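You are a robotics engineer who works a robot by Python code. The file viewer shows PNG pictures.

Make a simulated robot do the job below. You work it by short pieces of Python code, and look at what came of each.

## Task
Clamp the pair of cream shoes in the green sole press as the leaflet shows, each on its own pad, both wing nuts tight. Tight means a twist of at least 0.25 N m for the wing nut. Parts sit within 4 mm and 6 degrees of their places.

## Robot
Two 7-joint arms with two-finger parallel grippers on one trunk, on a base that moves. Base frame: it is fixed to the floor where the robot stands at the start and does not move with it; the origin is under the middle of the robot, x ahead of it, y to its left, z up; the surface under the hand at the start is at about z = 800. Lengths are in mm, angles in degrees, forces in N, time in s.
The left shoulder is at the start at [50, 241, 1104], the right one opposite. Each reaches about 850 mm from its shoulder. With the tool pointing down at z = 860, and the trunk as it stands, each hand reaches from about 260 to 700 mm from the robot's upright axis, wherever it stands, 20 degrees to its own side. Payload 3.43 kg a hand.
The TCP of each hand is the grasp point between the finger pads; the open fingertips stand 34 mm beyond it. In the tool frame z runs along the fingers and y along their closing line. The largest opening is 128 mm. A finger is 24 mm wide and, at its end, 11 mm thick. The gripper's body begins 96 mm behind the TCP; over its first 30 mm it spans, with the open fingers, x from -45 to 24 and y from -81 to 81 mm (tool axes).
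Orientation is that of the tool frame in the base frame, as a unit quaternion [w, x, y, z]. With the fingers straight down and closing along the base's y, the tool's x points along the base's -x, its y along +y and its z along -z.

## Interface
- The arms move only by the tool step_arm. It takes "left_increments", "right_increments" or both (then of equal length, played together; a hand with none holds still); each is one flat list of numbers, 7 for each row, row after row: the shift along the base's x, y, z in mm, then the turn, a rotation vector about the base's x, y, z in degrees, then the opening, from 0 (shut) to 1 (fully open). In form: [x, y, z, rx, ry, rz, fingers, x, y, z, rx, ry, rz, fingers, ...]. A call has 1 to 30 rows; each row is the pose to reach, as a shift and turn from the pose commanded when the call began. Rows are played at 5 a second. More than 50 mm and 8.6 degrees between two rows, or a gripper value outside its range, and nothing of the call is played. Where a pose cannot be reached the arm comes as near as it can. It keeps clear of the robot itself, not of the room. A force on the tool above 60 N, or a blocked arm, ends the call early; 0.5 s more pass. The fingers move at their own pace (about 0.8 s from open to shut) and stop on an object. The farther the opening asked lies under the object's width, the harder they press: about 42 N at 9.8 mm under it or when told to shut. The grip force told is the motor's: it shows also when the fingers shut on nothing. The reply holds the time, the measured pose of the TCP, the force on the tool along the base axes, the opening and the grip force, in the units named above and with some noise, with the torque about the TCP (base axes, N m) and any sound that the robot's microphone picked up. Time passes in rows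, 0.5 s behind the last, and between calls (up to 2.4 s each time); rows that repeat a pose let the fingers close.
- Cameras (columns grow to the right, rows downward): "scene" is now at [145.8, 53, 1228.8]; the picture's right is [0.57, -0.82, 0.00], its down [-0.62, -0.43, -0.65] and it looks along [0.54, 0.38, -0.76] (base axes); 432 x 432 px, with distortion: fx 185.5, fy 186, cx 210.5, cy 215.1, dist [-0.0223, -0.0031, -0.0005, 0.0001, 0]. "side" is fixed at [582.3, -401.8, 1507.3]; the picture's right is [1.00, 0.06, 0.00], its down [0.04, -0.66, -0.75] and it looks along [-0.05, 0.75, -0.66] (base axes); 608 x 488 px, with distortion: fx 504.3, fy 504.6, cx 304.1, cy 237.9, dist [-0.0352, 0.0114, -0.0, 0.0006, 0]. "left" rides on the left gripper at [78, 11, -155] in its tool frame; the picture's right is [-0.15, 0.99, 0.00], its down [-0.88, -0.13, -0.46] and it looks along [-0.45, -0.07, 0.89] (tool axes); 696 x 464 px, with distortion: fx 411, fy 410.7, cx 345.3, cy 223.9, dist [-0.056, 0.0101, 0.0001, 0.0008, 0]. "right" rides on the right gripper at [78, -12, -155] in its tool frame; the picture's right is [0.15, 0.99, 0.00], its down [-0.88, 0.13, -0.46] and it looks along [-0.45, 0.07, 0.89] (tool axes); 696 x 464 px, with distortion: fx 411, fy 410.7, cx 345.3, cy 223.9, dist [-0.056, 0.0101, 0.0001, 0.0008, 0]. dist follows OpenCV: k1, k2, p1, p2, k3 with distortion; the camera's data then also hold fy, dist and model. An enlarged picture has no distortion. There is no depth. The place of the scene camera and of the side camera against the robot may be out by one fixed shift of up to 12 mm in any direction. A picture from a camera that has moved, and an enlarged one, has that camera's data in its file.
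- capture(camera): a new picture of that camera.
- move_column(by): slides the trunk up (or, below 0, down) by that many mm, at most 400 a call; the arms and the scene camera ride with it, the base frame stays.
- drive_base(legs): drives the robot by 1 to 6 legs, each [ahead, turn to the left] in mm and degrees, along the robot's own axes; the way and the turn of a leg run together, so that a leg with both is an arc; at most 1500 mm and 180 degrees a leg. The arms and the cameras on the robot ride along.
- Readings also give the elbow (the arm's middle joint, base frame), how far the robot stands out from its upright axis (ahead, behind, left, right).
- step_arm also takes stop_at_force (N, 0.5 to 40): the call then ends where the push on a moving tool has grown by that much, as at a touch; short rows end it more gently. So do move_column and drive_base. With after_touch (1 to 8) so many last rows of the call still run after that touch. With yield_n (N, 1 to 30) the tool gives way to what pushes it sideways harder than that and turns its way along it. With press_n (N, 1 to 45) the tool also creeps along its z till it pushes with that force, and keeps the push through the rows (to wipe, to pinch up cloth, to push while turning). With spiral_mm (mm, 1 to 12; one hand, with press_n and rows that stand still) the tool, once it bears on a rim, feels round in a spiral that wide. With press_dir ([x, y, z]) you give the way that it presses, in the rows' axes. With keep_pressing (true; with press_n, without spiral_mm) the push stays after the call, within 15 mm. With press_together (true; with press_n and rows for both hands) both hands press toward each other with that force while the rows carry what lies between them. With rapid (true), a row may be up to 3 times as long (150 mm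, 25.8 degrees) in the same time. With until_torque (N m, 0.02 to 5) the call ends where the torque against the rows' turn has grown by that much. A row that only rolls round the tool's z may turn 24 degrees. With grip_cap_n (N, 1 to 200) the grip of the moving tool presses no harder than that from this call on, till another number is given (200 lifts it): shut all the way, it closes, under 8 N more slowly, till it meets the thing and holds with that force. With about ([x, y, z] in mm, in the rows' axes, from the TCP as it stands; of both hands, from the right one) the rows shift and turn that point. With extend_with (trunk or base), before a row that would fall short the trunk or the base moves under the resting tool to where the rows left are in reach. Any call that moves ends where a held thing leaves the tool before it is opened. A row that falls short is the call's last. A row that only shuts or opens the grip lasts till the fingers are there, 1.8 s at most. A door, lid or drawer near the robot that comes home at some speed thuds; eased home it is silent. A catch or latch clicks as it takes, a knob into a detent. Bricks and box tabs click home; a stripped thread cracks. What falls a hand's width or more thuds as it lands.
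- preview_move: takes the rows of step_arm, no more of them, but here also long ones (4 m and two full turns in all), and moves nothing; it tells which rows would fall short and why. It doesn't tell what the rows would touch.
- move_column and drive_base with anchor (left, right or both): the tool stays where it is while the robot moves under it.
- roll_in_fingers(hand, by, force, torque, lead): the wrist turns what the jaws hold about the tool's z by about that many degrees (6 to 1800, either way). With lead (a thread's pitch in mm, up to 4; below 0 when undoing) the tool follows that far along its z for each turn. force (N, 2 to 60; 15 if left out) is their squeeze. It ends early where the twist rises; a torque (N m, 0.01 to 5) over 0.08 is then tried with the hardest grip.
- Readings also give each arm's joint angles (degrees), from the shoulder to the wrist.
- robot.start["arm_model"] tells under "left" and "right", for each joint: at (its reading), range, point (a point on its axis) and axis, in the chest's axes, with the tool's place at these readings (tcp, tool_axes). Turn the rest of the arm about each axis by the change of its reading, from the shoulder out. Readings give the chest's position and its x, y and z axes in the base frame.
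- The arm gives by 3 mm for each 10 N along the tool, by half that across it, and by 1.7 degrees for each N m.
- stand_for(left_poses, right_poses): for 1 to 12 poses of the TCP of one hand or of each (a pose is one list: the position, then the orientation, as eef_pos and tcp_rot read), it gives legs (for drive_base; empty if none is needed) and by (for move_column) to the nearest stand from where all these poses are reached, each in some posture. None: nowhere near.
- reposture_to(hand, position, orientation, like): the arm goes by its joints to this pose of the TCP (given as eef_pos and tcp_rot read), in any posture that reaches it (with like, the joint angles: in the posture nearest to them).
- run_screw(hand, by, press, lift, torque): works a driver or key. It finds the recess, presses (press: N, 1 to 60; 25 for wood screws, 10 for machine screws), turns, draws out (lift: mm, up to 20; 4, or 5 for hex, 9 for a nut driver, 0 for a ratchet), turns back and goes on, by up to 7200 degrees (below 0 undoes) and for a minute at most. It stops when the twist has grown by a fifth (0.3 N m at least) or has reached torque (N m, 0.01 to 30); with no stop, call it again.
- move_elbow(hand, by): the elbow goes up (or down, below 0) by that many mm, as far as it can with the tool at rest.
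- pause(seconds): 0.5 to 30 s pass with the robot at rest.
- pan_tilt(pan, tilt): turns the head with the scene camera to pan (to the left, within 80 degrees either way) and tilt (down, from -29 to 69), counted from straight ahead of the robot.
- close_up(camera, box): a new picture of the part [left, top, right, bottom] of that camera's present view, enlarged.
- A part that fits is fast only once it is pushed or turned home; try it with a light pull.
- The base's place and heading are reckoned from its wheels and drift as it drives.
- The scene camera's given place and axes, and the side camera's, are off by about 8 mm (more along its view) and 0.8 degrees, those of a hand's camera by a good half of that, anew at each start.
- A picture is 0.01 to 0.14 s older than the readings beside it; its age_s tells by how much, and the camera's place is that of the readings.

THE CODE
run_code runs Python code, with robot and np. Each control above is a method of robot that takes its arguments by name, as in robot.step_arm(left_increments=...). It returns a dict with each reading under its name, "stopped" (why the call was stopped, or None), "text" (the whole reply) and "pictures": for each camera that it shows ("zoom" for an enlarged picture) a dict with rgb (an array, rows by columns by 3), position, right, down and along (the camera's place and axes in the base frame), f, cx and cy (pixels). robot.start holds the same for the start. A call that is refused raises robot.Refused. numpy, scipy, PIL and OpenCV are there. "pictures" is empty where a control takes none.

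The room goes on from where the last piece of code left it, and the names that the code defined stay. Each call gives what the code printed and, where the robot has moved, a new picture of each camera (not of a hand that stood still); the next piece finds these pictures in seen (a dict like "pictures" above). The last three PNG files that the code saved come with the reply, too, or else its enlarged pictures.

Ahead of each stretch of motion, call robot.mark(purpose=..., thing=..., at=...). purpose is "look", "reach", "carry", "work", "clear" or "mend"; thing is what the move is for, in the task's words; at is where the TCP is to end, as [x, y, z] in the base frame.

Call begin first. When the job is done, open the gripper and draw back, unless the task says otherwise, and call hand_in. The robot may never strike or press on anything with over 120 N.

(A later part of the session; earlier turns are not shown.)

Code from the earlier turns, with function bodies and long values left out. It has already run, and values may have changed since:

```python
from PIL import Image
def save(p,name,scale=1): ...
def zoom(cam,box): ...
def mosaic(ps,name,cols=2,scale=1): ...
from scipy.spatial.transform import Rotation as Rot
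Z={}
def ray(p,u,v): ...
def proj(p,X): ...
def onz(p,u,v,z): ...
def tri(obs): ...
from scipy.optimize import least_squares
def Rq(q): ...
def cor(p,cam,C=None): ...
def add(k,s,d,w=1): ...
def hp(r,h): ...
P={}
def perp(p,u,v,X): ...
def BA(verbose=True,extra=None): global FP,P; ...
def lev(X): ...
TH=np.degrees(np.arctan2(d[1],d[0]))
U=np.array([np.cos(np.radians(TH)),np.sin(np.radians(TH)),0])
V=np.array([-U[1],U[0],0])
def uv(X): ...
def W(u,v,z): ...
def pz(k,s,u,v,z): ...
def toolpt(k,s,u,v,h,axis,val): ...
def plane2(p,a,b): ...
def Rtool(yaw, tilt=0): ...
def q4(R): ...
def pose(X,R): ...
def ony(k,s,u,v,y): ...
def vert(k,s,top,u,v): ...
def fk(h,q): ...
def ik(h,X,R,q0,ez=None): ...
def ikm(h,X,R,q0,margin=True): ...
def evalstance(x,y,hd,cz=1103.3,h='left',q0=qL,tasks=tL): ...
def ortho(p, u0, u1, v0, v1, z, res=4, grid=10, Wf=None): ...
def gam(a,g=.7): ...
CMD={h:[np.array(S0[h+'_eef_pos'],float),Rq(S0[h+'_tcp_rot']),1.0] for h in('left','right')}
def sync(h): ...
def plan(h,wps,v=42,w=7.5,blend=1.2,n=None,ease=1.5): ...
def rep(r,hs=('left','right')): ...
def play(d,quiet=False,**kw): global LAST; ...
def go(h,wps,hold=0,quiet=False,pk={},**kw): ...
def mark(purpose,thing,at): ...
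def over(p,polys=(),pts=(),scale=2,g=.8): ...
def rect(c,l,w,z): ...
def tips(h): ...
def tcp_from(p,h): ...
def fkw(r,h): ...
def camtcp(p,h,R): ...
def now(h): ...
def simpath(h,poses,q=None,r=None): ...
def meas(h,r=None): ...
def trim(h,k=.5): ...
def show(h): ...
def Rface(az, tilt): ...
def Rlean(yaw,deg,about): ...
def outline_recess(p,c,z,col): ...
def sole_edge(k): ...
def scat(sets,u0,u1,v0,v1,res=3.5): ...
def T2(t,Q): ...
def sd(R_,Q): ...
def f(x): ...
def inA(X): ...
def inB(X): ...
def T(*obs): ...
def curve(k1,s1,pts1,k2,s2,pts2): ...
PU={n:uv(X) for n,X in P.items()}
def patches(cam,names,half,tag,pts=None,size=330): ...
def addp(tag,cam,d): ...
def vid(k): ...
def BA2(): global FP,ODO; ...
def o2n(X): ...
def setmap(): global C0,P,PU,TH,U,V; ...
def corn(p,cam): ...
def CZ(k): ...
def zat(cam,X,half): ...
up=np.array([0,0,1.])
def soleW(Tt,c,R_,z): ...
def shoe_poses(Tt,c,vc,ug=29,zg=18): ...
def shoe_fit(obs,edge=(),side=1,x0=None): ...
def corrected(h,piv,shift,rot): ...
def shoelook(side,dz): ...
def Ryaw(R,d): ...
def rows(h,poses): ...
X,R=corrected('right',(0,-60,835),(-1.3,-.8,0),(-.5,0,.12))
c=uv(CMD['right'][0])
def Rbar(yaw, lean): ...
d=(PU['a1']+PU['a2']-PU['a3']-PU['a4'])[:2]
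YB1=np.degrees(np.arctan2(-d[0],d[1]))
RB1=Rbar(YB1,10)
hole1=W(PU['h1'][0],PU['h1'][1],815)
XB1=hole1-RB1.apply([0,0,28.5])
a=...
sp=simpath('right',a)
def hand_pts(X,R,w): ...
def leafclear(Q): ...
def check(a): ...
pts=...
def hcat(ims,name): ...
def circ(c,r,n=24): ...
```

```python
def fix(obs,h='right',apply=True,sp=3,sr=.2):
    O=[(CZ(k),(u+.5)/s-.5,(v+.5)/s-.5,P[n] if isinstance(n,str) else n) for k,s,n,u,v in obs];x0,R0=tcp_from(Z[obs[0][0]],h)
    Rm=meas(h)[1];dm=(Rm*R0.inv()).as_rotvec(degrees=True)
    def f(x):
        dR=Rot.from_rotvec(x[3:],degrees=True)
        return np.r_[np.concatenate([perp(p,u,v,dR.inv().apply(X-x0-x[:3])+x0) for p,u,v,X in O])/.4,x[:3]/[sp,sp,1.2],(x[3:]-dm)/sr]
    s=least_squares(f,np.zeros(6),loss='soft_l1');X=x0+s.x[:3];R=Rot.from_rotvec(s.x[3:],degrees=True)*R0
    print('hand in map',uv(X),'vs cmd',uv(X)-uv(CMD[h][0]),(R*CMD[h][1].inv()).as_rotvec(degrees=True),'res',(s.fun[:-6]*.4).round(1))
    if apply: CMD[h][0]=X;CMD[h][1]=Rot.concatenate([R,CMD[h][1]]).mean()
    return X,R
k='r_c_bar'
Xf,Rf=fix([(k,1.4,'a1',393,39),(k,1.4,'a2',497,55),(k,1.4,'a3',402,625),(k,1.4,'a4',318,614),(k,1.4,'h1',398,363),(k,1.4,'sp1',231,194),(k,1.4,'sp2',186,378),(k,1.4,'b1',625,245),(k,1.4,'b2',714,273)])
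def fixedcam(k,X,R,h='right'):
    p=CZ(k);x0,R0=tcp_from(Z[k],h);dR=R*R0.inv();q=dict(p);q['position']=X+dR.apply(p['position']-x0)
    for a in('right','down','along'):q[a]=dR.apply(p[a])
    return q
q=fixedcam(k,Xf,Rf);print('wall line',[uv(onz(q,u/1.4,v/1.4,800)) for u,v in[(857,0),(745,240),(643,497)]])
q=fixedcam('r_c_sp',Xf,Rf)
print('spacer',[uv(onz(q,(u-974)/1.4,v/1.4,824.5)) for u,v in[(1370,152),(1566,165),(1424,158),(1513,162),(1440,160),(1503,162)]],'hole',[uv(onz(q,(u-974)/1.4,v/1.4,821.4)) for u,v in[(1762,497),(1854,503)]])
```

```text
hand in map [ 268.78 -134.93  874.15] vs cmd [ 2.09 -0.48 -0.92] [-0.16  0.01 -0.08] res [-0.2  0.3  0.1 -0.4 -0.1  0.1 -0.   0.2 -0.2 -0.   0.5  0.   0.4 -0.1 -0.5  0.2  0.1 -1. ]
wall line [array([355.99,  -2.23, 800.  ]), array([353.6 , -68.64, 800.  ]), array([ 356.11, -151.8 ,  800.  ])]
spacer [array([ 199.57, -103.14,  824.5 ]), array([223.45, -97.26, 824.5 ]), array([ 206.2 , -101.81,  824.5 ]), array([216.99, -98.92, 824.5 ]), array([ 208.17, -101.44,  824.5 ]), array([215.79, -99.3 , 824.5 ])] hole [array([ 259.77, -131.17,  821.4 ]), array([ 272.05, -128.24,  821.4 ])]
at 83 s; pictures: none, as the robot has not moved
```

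```python
r=go('right',[(XB1,RB1,.32,12)],quiet=True);print(r['stopped'],r['right_force'])
r=go('right',[(None,None,0)],hold=1)
assert 22<r['right_gripper_width']<28
Z['r_g0']=zoom('right',[230,0,470,330])
RS=Rbar(0,10)
def hw(u,v,z,R): return W(u,v,z)-R.apply([0,0,28.5])
s1=PU['st1']
mark('carry','first bar onto the short stud',hw(s1[0],s1[1],893,RS))
a=plan('right',[(hw(262,-133,850,RB1),None,None,18),(hw(190,-138,958,RB1),None,None,38),(hw(0,-112,966,RS),RS,None,40),(hw(s1[0],-12,964,RS),None,None,34),(hw(s1[0],s1[1],951,RS),None,None,10)])
if check(a):
    r=play({'right':a});show('right')
    Z['r_g1']=zoom('right',[230,0,470,330])
    def studlook(n,zc=8,extra=(),pl=()):
        X=P[n];Z['c_1']=zat('scene',X+up*zc,54);Z['l_1']=zat('left',X+up*zc,110)
        pts=[X]+list(extra);hcat([over(CZ('c_1'),pl,pts,2.1,.7),over(CZ('l_1'),pl,pts,1.5,.7)],'z1.png')
    def barbox(c,z,yaw=0): return [W(*(T2([c[0],c[1],yaw],[[a*12.9,b*80]])[0]),z) for a,b in[(-1,-1),(1,-1),(1,1),(-1,1),(-1,-1)]]
    studlook('st1',8,[],[barbox(s1,957.5),circ(W(s1[0],s1[1],957.5),6.3)])
    hcat([gam(Z['r_g0']['rgb']),gam(Z['r_g1']['rgb'])],'z2.png')
```

```text
None [0.0, 0.1, -0.1]
t 86.4 stopped: None
right uv [ 263.35 -134.67  842.6 ] rot(u,v,z) [  7.06   8.49 -80.34] w 25.9 grip 41.6 F [0.6, 0.0, 0.2] M [0.01, 0.01, 0.01] 
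   q [95.1, 24.8, -107.8, 58.0, -69.6, 72.6, -49.4] elbow [  76. -392. 1125.] off [-3.17 -1.1  -0.47] [0.1  0.15 0.3 ]
["right joints allow a turn about the tool's z of: [230.0, -120.0]"]
leaflet 23 wall 13.9 lowest 814.5
t 90.2 stopped: None
right uv [-73.92  -3.28 979.4 ] rot(u,v,z) [  7.88   7.94 -89.57] w 25.9 grip 41.8 F [-0.2, 0.6, -1.7] M [0.02, -0.02, -0.02] 
   q [123.3, 8.5, -101.5, 106.5, -63.2, 67.0, 22.4] elbow [  18. -323. 1272.] off [-4.08  0.65  0.33] [0.07 0.04 0.18]
["right joints allow a turn about the tool's z of: [190.0, -200.0]"]
right mean pose [-74.02  -3.68 979.1 ] [  7.89   7.92 -89.67] off [-3.86  1.3   0.03] [0.06 0.03 0.08]
z1.png offsets [0, 907] width 1951
z2.png offsets [0, 696] width 1392
at 90 s; pictures: scene, right, side, z1.png, z2.png
```

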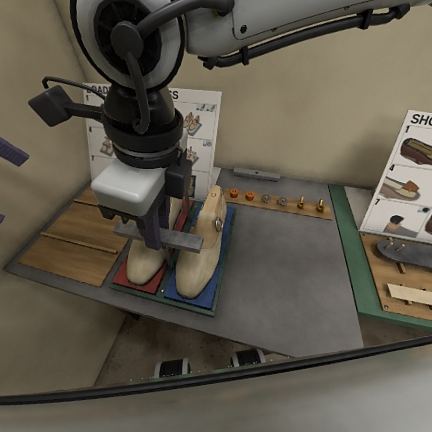

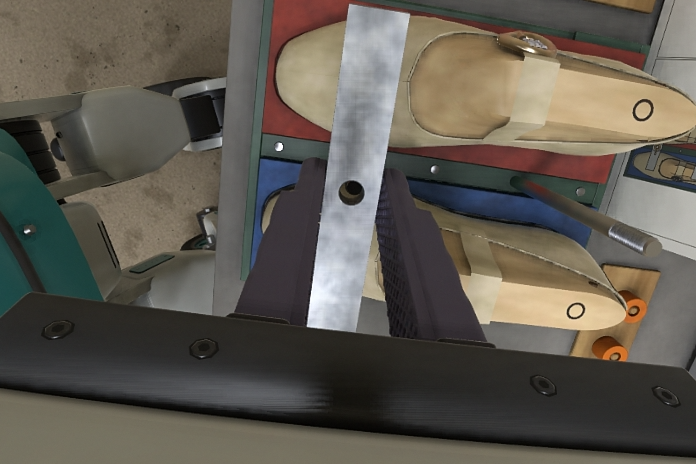

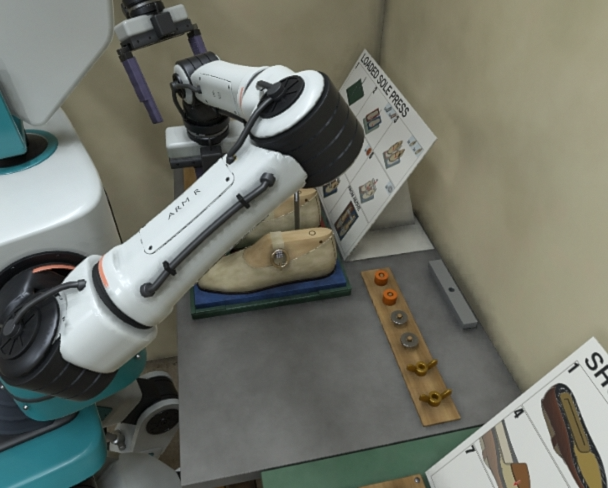

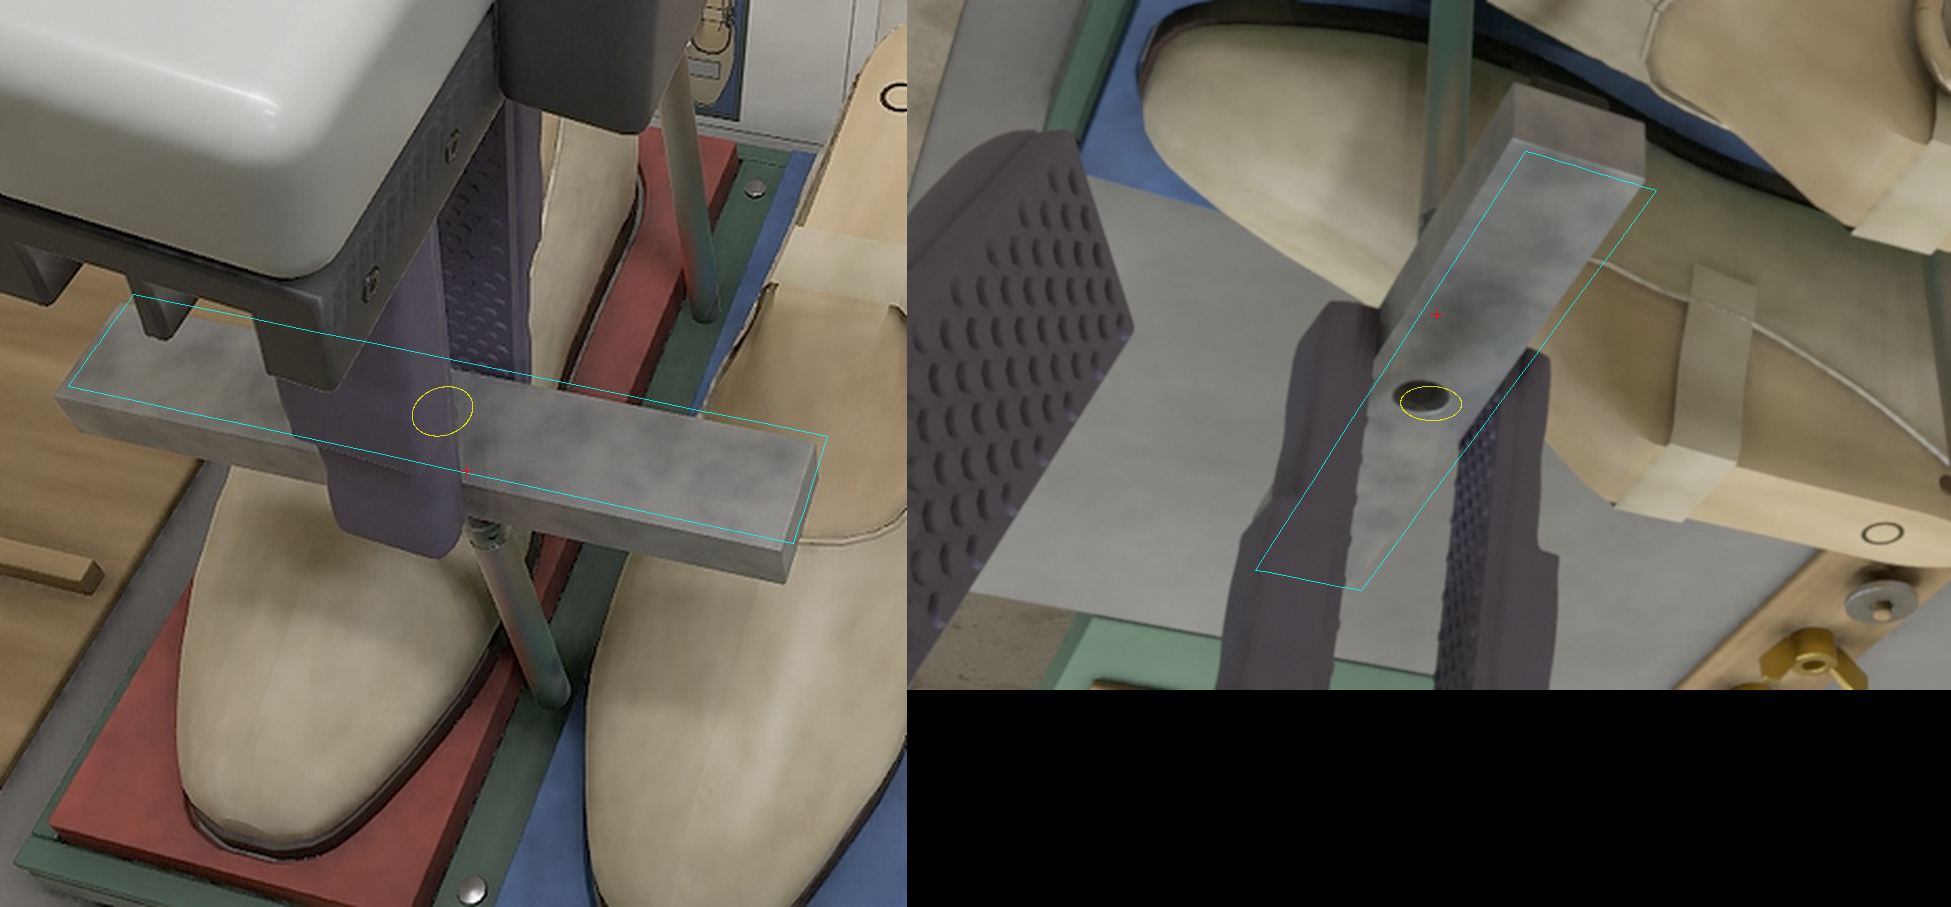

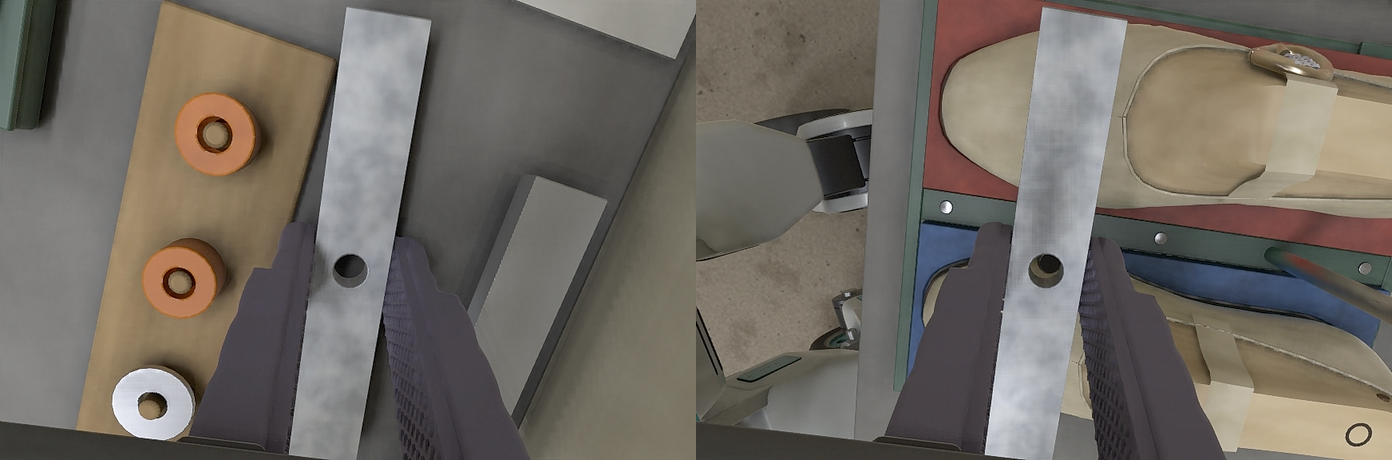

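```python
BM=dict(h=(0,0,0),nl=(-12.9,80,0),fl=(12.9,80,0),nr=(-12.9,-80,0),fr=(12.9,-80,0))
def rigid(obs,M,x0,prior=None):
    O=[(CZ(k),(u+.5)/s-.5,(v+.5)/s-.5,np.array(M[n],float)) for k,s,n,u,v in obs]
    f=lambda x:np.r_[np.concatenate([perp(p,u,v,W(*(Rot.from_rotvec(x[3:],degrees=True).apply(m)+x[:3]))) for p,u,v,m in O]),(x[3:]-x0[3:])*(prior if prior is not None else np.zeros(3))]
    s=least_squares(f,np.array(x0,float));print('pos',s.x[:3],'rot',s.x[3:],'res',s.fun[:-3].round(1));return s.x
x=rigid([('c_1',2.1,'nl',55,393),('c_1',2.1,'nr',783,552),('c_1',2.1,'fr',817,443),('l_1',1.5,'nl',1511-907,139),('l_1',1.5,'fl',1645-907,180),('l_1',1.5,'h',1422-907,397)],BM,np.r_[s1[:2],957,0,0,0],np.array([0,.3,0]))
print(s1)
Z['r_1']=zoom('right',[260,100,690,340])
Image.fromarray(over(CZ('r_1'),[],[P[n] for n in('rv1','rv2','rv3','st2','sp1','sp2')]+[W(*x[:3])],2)).save('z1.png')
```

```text
pos [-72.78   1.57 957.56] rot [-0.06  0.18  0.28] res [ 0.2 -0.7  0.   0.1  0.  -0.1 -0.4 -0.3 -0.1 -0.1 -0.   0. ]
[-70.15  -0.03 934.  ]
at 90 s; pictures: z1.png
```

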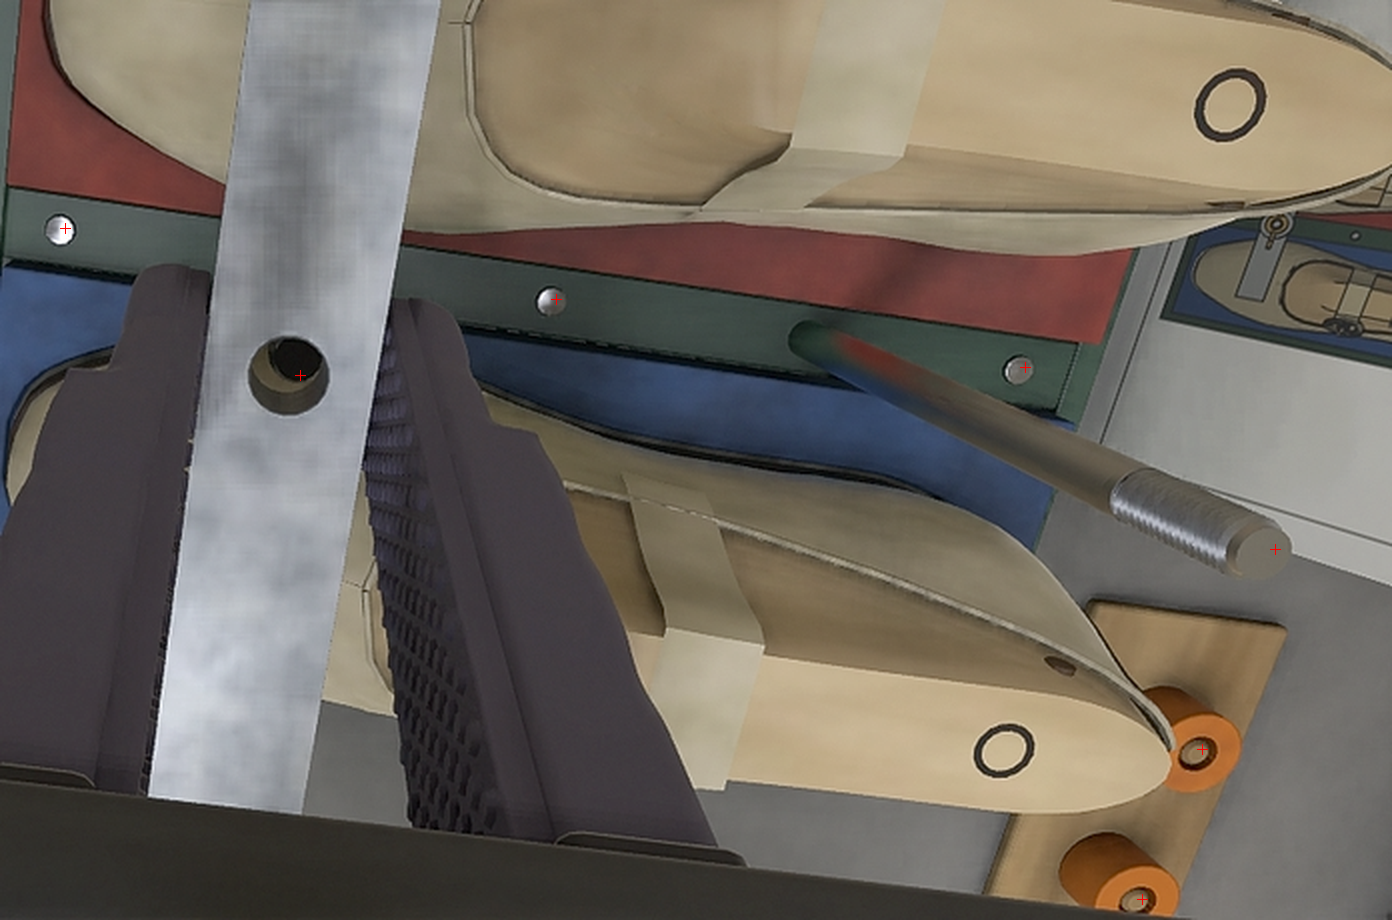

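```python
X,R=corrected('right',x[:3],(s1[0]-x[0],s1[1]-x[1],0),(0,0,-.28))
r=go('right',[(X-up*4,R,None,3),(X-up*22,None,None,4),(X-up*68,None,None,5)],stop_at_force=5)
xh,Rh=show('right');zt=957.56-(979.1-xh[2]);print('bar top',zt)
studlook('st1',-35,[],[barbox(s1,zt),circ(W(s1[0],s1[1],zt),6.3)])
```

```text
t 94.0 stopped: stopped in row 16 (right hand): the force on the tool changed by as much as was asked; the commanded pose now lies on the row's line, as far along as the tool got
right uv [-70.89  -5.45 920.3 ] rot(u,v,z) [  7.75   7.84 -90.15] w 25.9 grip 41.8 F [0.4, 0.1, -2.0] M [-0.02, 0.01, 0.01] 
   q [119.4, 7.1, -107.9, 109.5, -69.9, 59.8, 25.9] elbow [  25. -311. 1253.] off [-0.93  0.12 -0.35] [-0.07 -0.    0.08]
["right joints allow a turn about the tool's z of: [190.0, -200.0]", "stopped in row 16 (right hand): the force on the tool changed by as much as was asked; the commanded pose now lies on the row's line, as far along as the tool got"]
right mean pose [-70.02  -5.81 920.65] [  7.82   7.87 -90.23] off [0. 0. 0.] [0. 0. 0.]
bar top 899.110652739232
z1.png offsets [0, 907] width 1951
at 94 s; pictures: scene, right, side, z1.png
```

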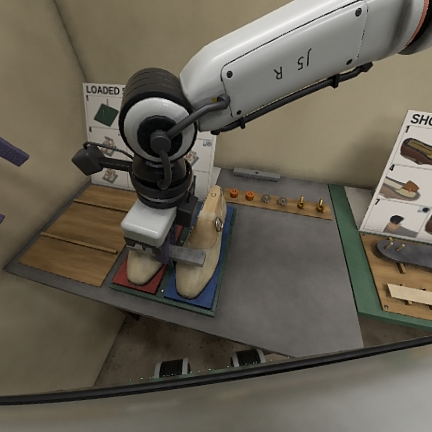

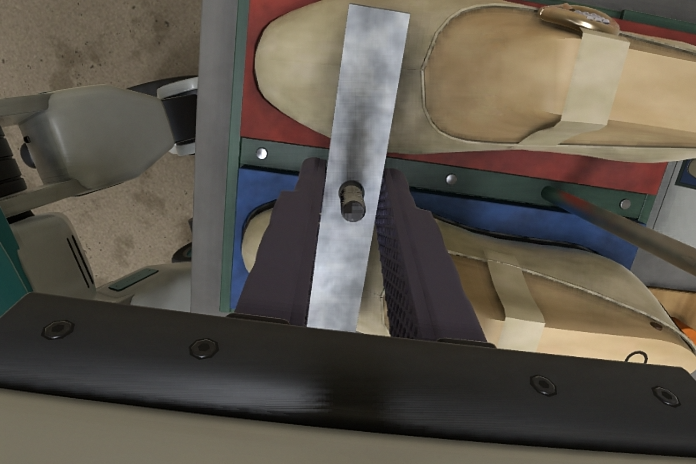

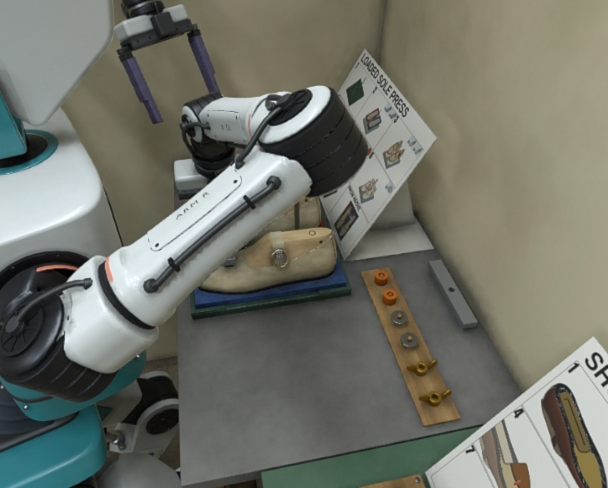

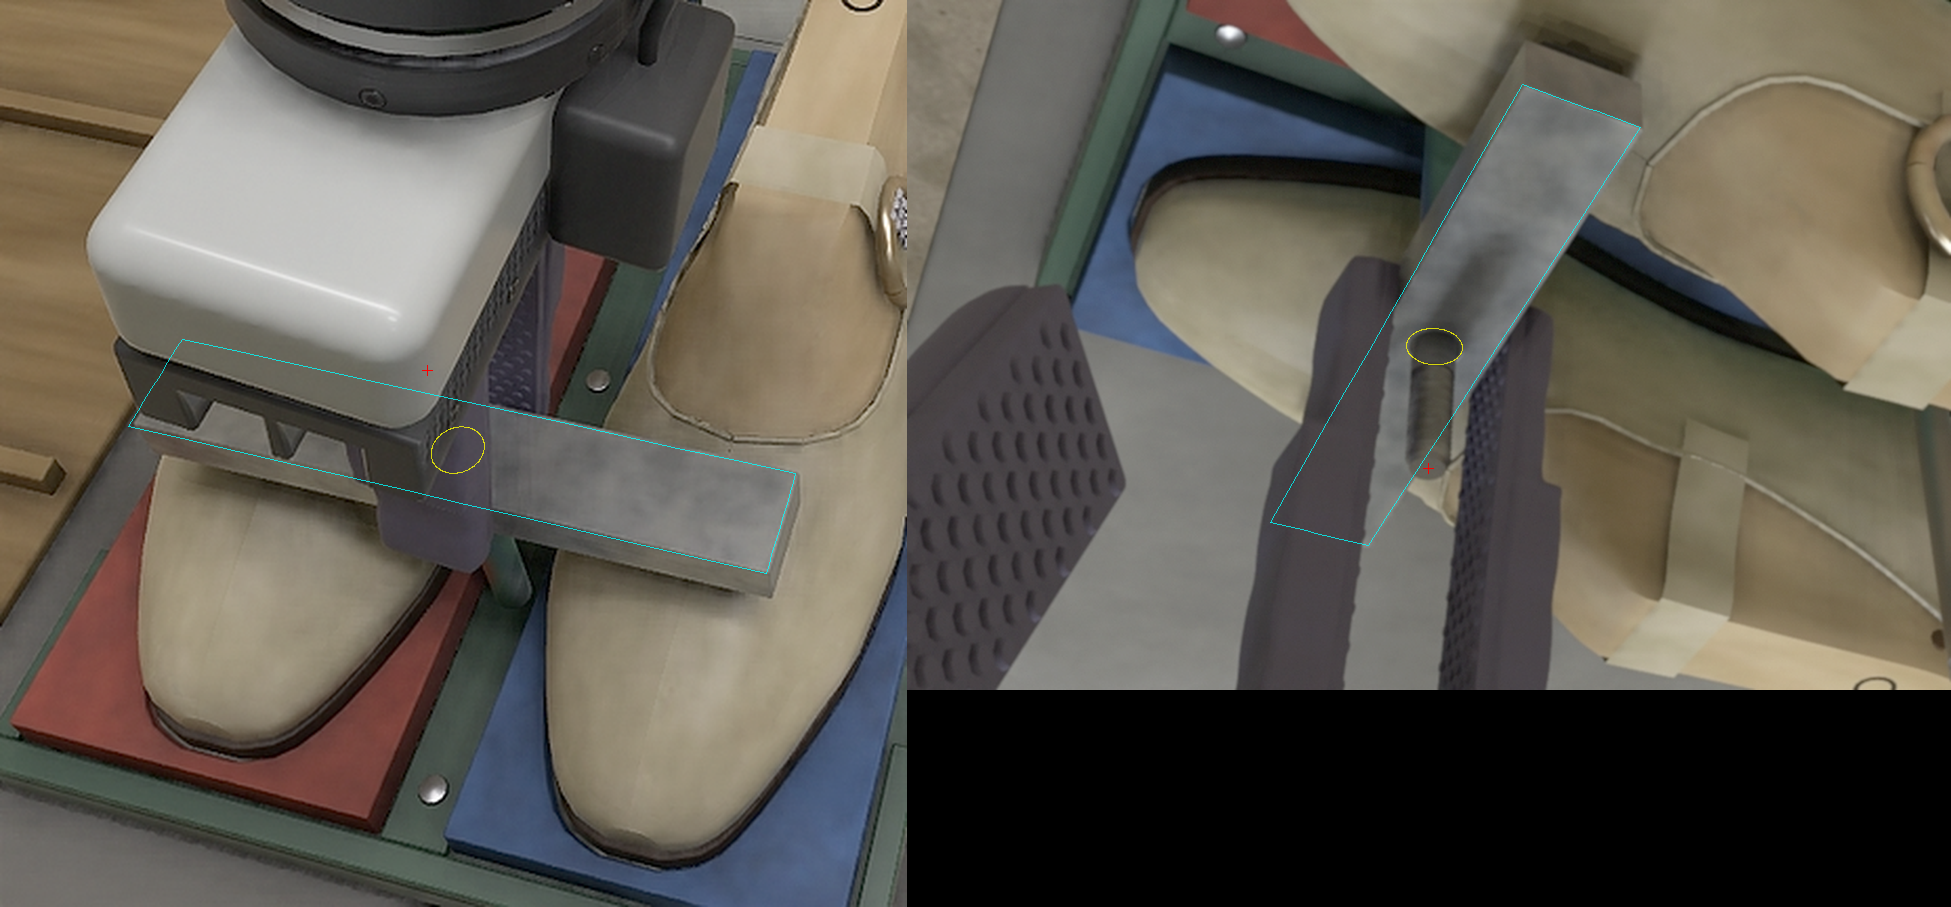

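```python
mark('clear','first bar',CMD['right'][0]+up*80)
r=go('right',[(CMD['right'][0]-up*1.2,None,None)],quiet=True)
r=go('right',[(None,None,.31)],quiet=True)
c=uv(CMD['right'][0])
TL=18;RB2=Rtool(TH-90-.37,TL);zt_=RB2.apply([0,0,1]);yt=np.cos(np.radians(TL))*U+np.sin(np.radians(TL))*up
print(RB2.apply(np.eye(3))@np.c_[U,V,up],PU['b2'],PU['b3'],PU['h2'])
Eb=W(PU['h2'][0]+12.95,PU['h2'][1]-22,821.3)
XB2=Eb+7*zt_-14.4*yt-34*zt_;print(uv(XB2))
mark('reach','second bar',XB2)
G2=.25
a=plan('right',[(W(c[0],c[1]-3,985),None,None,28),(W(-20,-130,990),Rtool(TH-90,4),None,40),(W(170,-183,975),Rtool(TH-90,14),G2),(XB2-zt_*62,RB2,None,40),(XB2-zt_*27,None,None,16)])
sp=simpath('right',a);print(len(a),np.array([s[0] for s in sp]).min(0).round(),np.array([s[0] for s in sp]).max(0).round(),max(s[1] for s in sp),sp[-1][2])
print([uv(p[0]).round(0).tolist() for p in a[:9]])
print('final wall gap',355.5-hand_pts(XB2,RB2,32)[12:,0].max())
if check(a):
    r=play({'right':a+[a[-1]]});show('right')
    Z['r_d_bar']=zoom('right',[170,0,520,330])
    pts=[P[n] for n in('h2','b1','b2','b3','b4','sp1','sp2','w1')]+tips('right')
    Image.fromarray(over(CZ('r_d_bar'),[[W(355.5,v,800) for v in(20,-300)]],pts,2.2)).save('z1.png')
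    Z['c_1']=zat('scene',W(-50,0,900),60);Z['l_1']=zat('left',W(-70,0,900),110)
    pl=[barbox(s1,897.5)];hcat([over(CZ('c_1'),pl,[],1.8),over(CZ('l_1'),pl,[],1.5)],'z2.png')
```

```text
[[ 0.01  1.    0.  ]
 [ 0.95 -0.01  0.31]
 [ 0.31  0.   -0.95]] [340.04 -81.89 821.36] [ 339.29 -241.24  821.22] [ 326.37 -161.54  821.35]
[ 317.28 -183.54  842.53]
18 [ 106.    8. -121.   72.  -86.   61.  -26.] [ 129.   35. -100.  117.  -61.   78.   26.] 0.004831227924413296 [  65.66 -417.58 1174.01]
[[-70.0, -6.0, 930.0], [-70.0, -8.0, 957.0], [-68.0, -13.0, 980.0], [-56.0, -43.0, 986.0], [-41.0, -79.0, 988.0], [-26.0, -114.0, 989.0], [2.0, -136.0, 988.0], [42.0, -147.0, 985.0], [80.0, -158.0, 982.0]]
final wall gap 3.0633908243943893
leaflet 46 wall 6.0 lowest 826.3
t 100.1 stopped: None
right uv [ 307.96 -183.39  866.6 ] rot(u,v,z) [ 14.22 -14.17 -89.61] w 33.0 grip 0.0 F [0.4, -0.3, 0.6] M [0.01, -0.01, 0.0] 
   q [105.8, 28.3, -120.5, 72.7, -86.1, 64.4, -25.5] elbow [  64. -421. 1173.] off [-0.98 -0.11 -1.61] [ 0.   -0.07 -0.06]
["right joints allow a turn about the tool's z of: [200.0, -140.0]"]
right mean pose [ 307.72 -184.22  867.52] [ 14.3  -14.16 -89.6 ] off [-1.22 -0.68 -0.69] [ 0.07 -0.1  -0.05]
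z2.png offsets [0, 777] width 1821
at 100 s; pictures: scene, right, side, z1.png, z2.png
```

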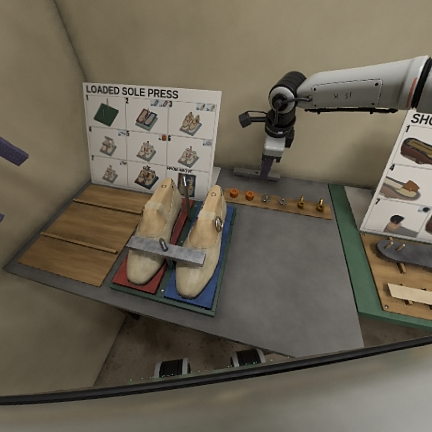

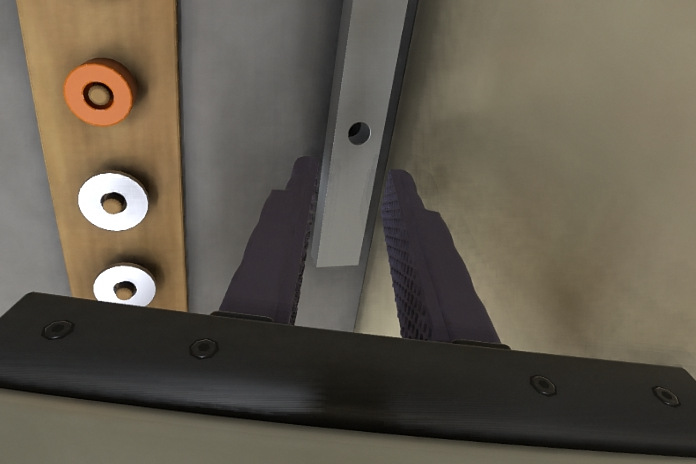

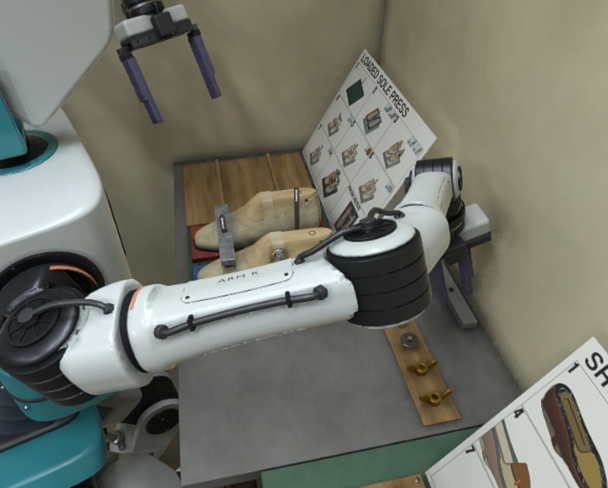

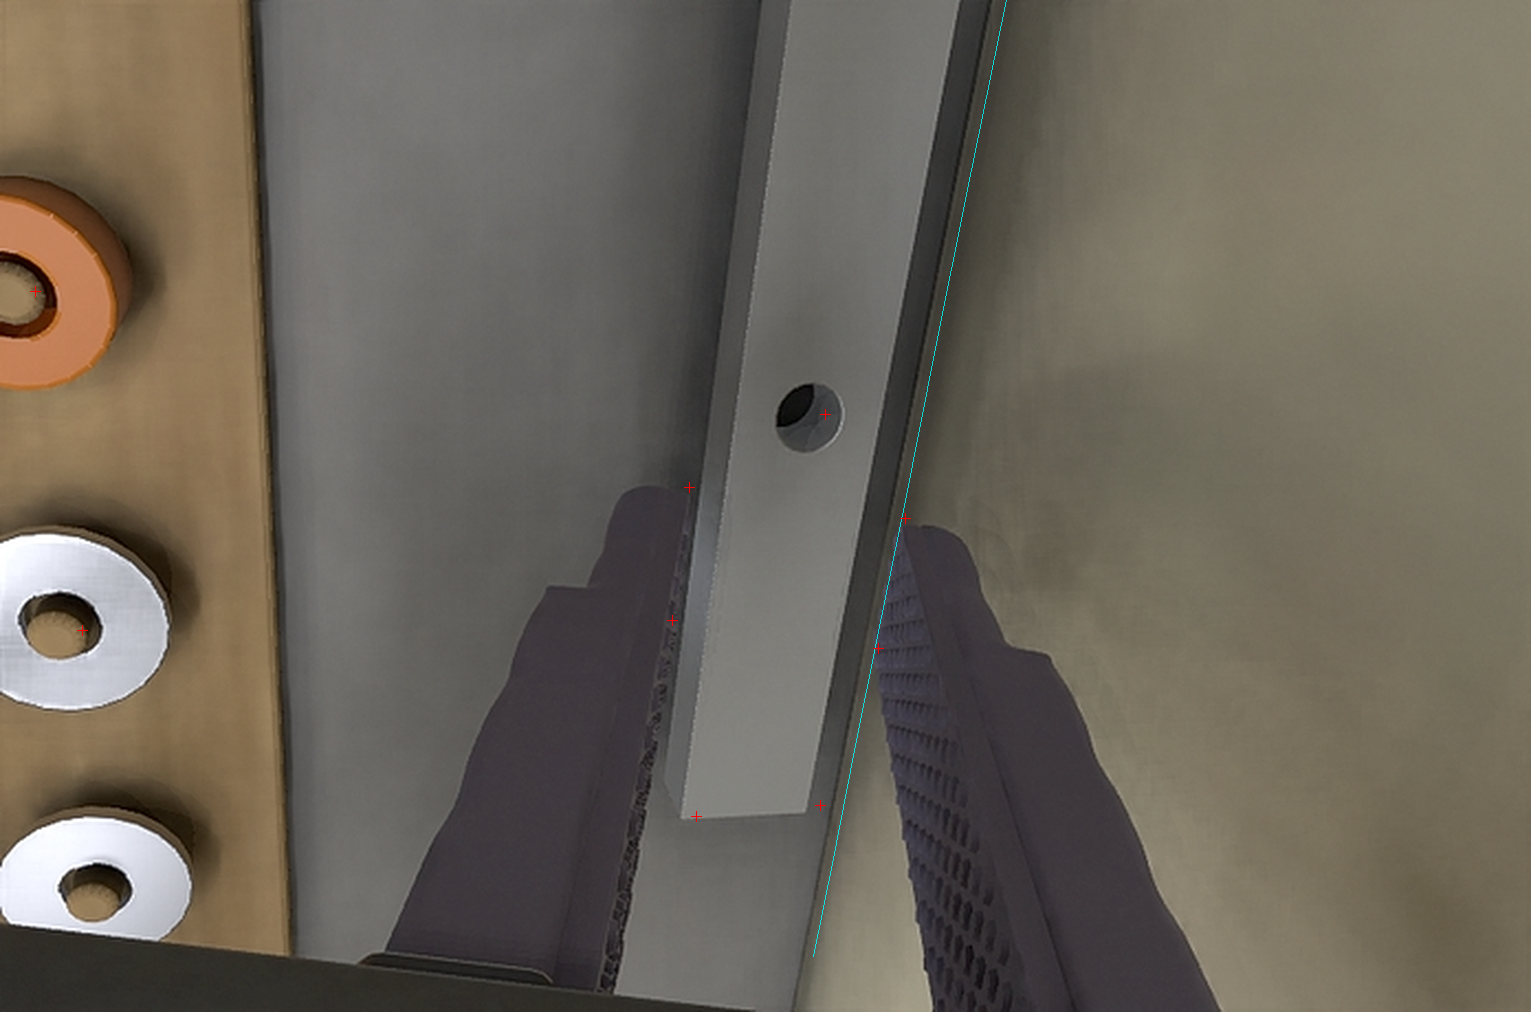

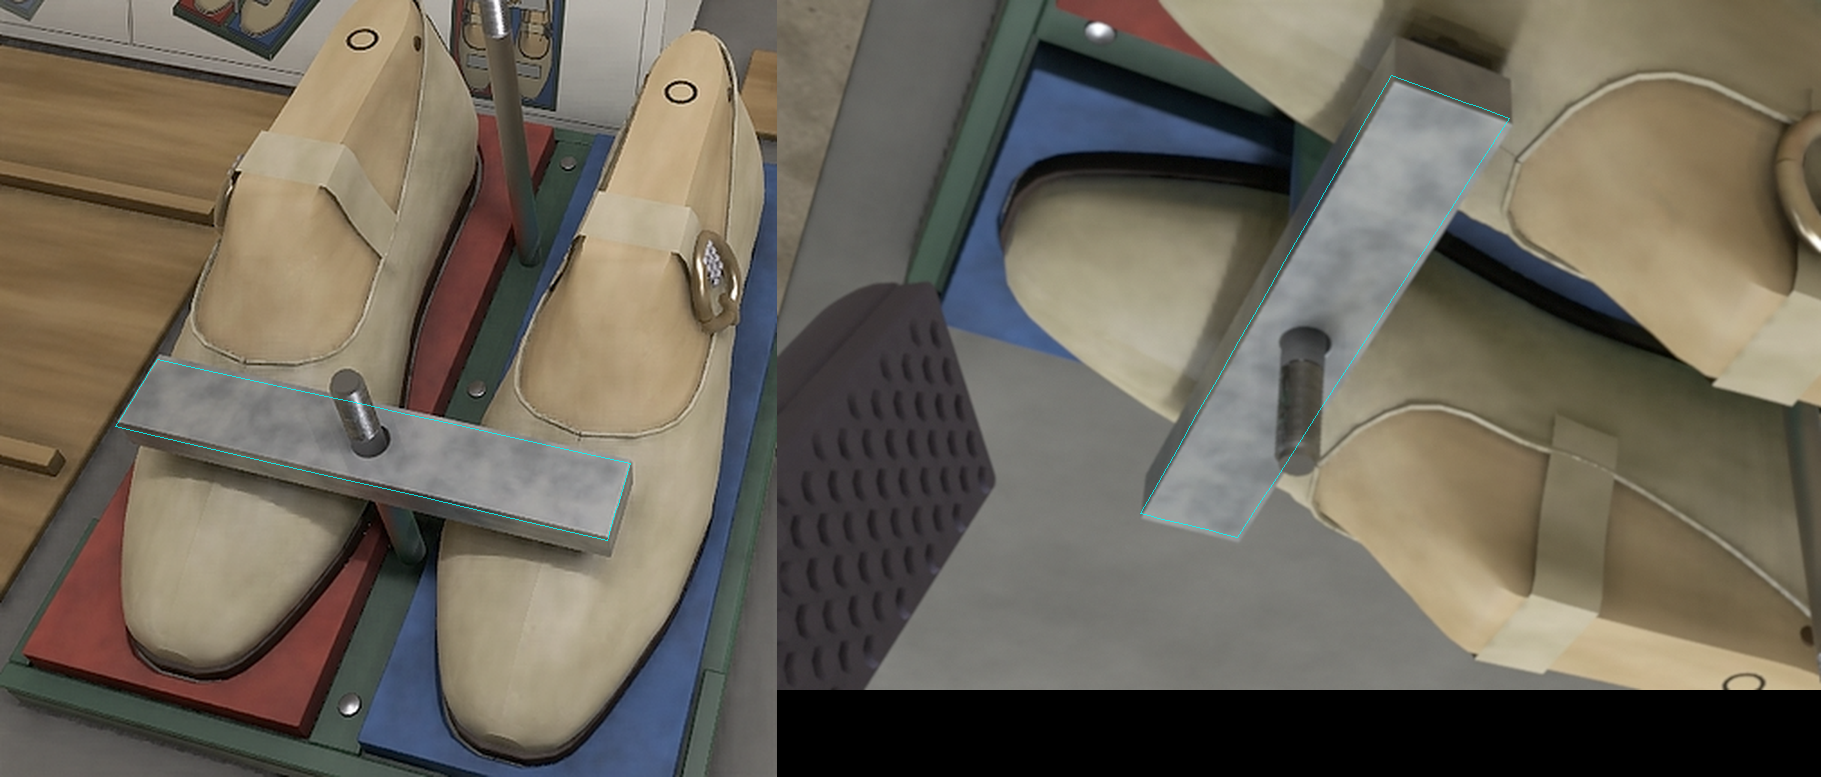

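```python
k='r_d_bar'
Xf,Rf=fix([(k,2.2,'h2',809,417),(k,2.2,'b4',683,819),(k,2.2,'b3',805,812),(k,2.2,'sp2',16,293),(k,2.2,'w1',57,634),(k,2.2,'w2',93,900)])
def tipsat(X,R,w): return [X+R.apply([a*FP[0],b*(w/2+FP[1]),FP[2]]) for a in(1,-1) for b in(1,-1)]
def railat(X,R): return [X+R.apply([a*22.5,b*64,-96.4]) for a in(1,-1) for b in(1,-1)]
Z['s_1']=zat('side',W(320,-183,890),62);Z['c_1']=zat('scene',W(320,-183,850),25)
pts=tipsat(Xf,Rf,33)+railat(Xf,Rf);pl=[[P[n] for n in('b1','b2','b3','b4','b1')]]
hcat([over(CZ('s_1'),pl,pts,1.8,.6),over(CZ('c_1'),pl,pts,2,.6)],'z1.png')
q=fixedcam(k,Xf,Rf);print('wall line',[uv(onz(q,u/2.2,v/2.2,800.5)) for u,v in[(993,0),(793,1005)]])
for u,v in[(905,519),(945,530),(965,550),(1003,643),(1050,657)]:
    o,d=ray(q,u/2.2,v/2.2);o=Rf.inv().apply(o-Xf);d=Rf.inv().apply(d);print((o+d*(11-o[0])/d[0]).round(1))
```

```text
hand in map [ 310.45 -184.48  868.18] vs cmd [ 1.51 -0.94 -0.03] [ 0.1  -0.09  0.09] res [-0.  -0.1  0.4 -0.3 -0.2  0.6  0.6 -0.1 -0.4  0.2 -0.1 -0.1]
z1.png offsets [0, 1094] width 1958
wall line [array([355.56, -95.51, 800.5 ]), array([ 355.61, -313.85,  800.5 ])]
[11.  18.4 39.2]
[11.  24.8 36.5]
[11.  27.  28.1]
[11.  27.2 -6.5]
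[11.  33.1 -9. ]
at 100 s; pictures: z1.png
```

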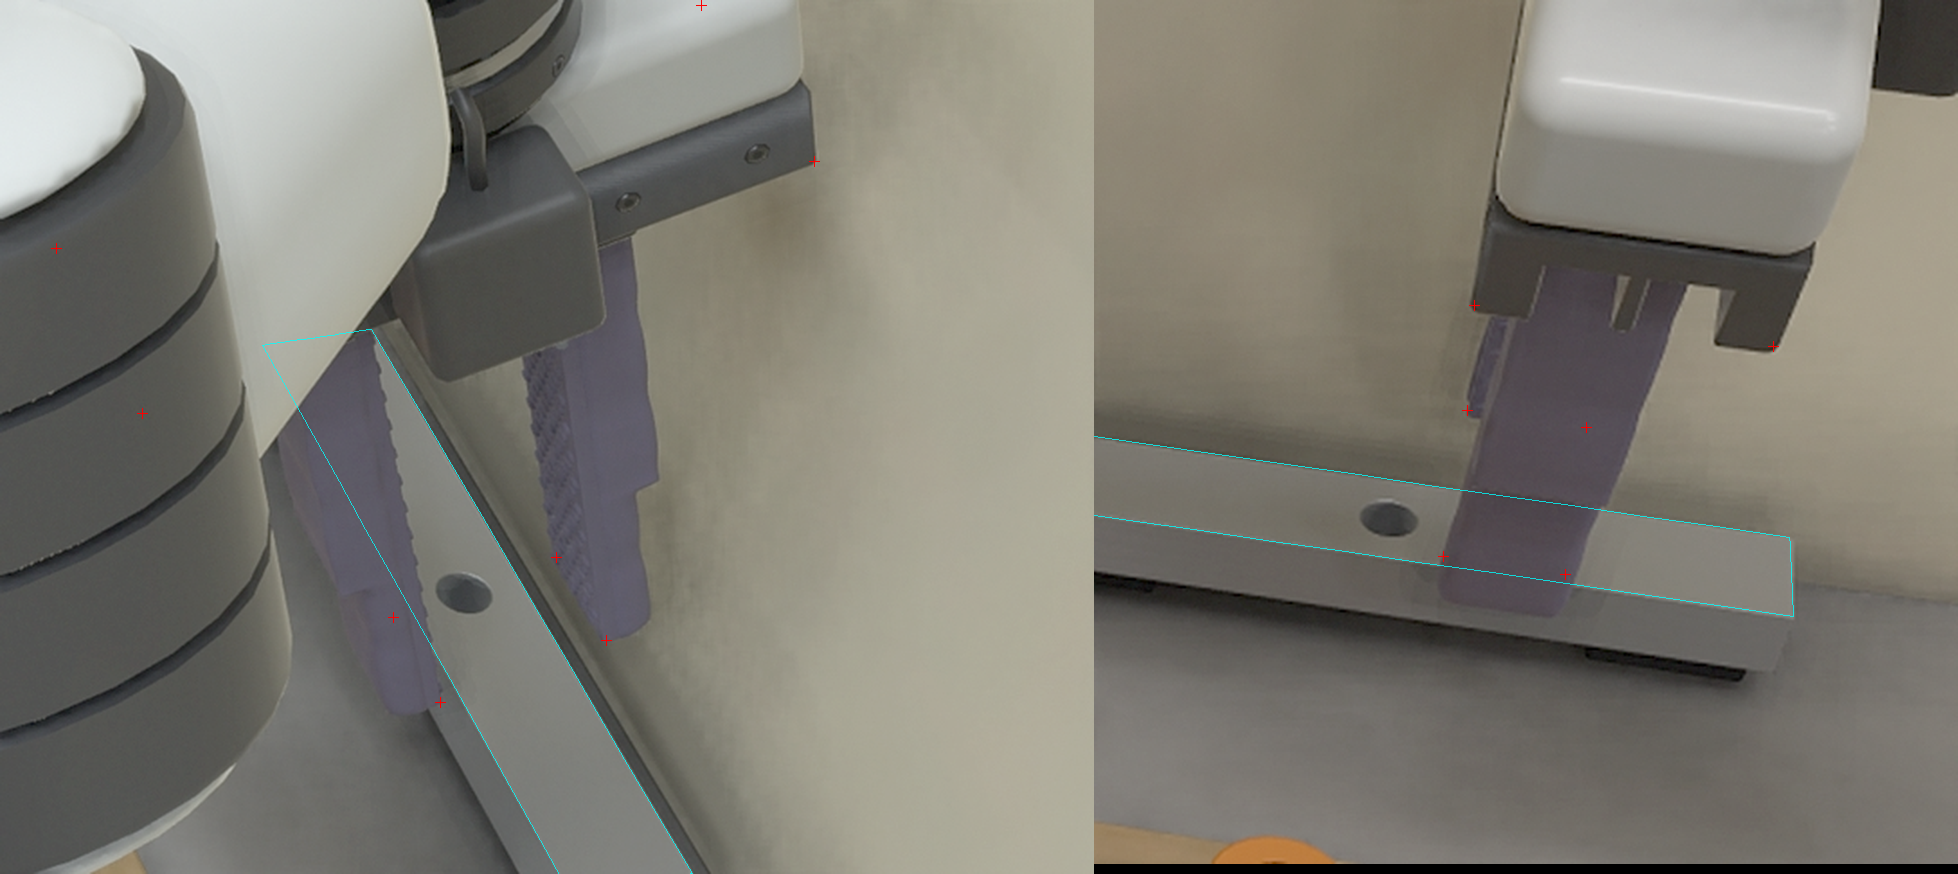

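```python
Xg=XB2+up*.4-U*.2
r=go('right',[(Xg-zt_*14,RB2,None,5),(Xg,None,None,3.5)],stop_at_force=3)
Z['s_1']=zat('side',W(325,-183,840),50);Z['r_1']=zoom('right',[240,40,470,300])
pts=tipsat(Xg,RB2,33)
hcat([over(CZ('s_1'),pl,pts,1.6,.6),over(CZ('r_1'),[],[],1.4,.6)],'z1.png')
```

```text
t 102.0 stopped: None
right uv [ 315.44 -182.95  842.9 ] rot(u,v,z) [ 14.22 -14.17 -89.61] w 33.0 grip 0.0 F [-0.2, 0.0, 0.0] M [0.01, 0.03, -0.01] 
   q [102.6, 27.2, -120.8, 69.8, -87.0, 62.2, -26.2] elbow [  68. -411. 1158.] off [-1.73  0.14 -0.03] [ 0.   -0.07 -0.06]
["right joints allow a turn about the tool's z of: [200.0, -140.0]"]
z1.png offsets [0, 972] width 1946
at 102 s; pictures: scene, right, side, z1.png
```

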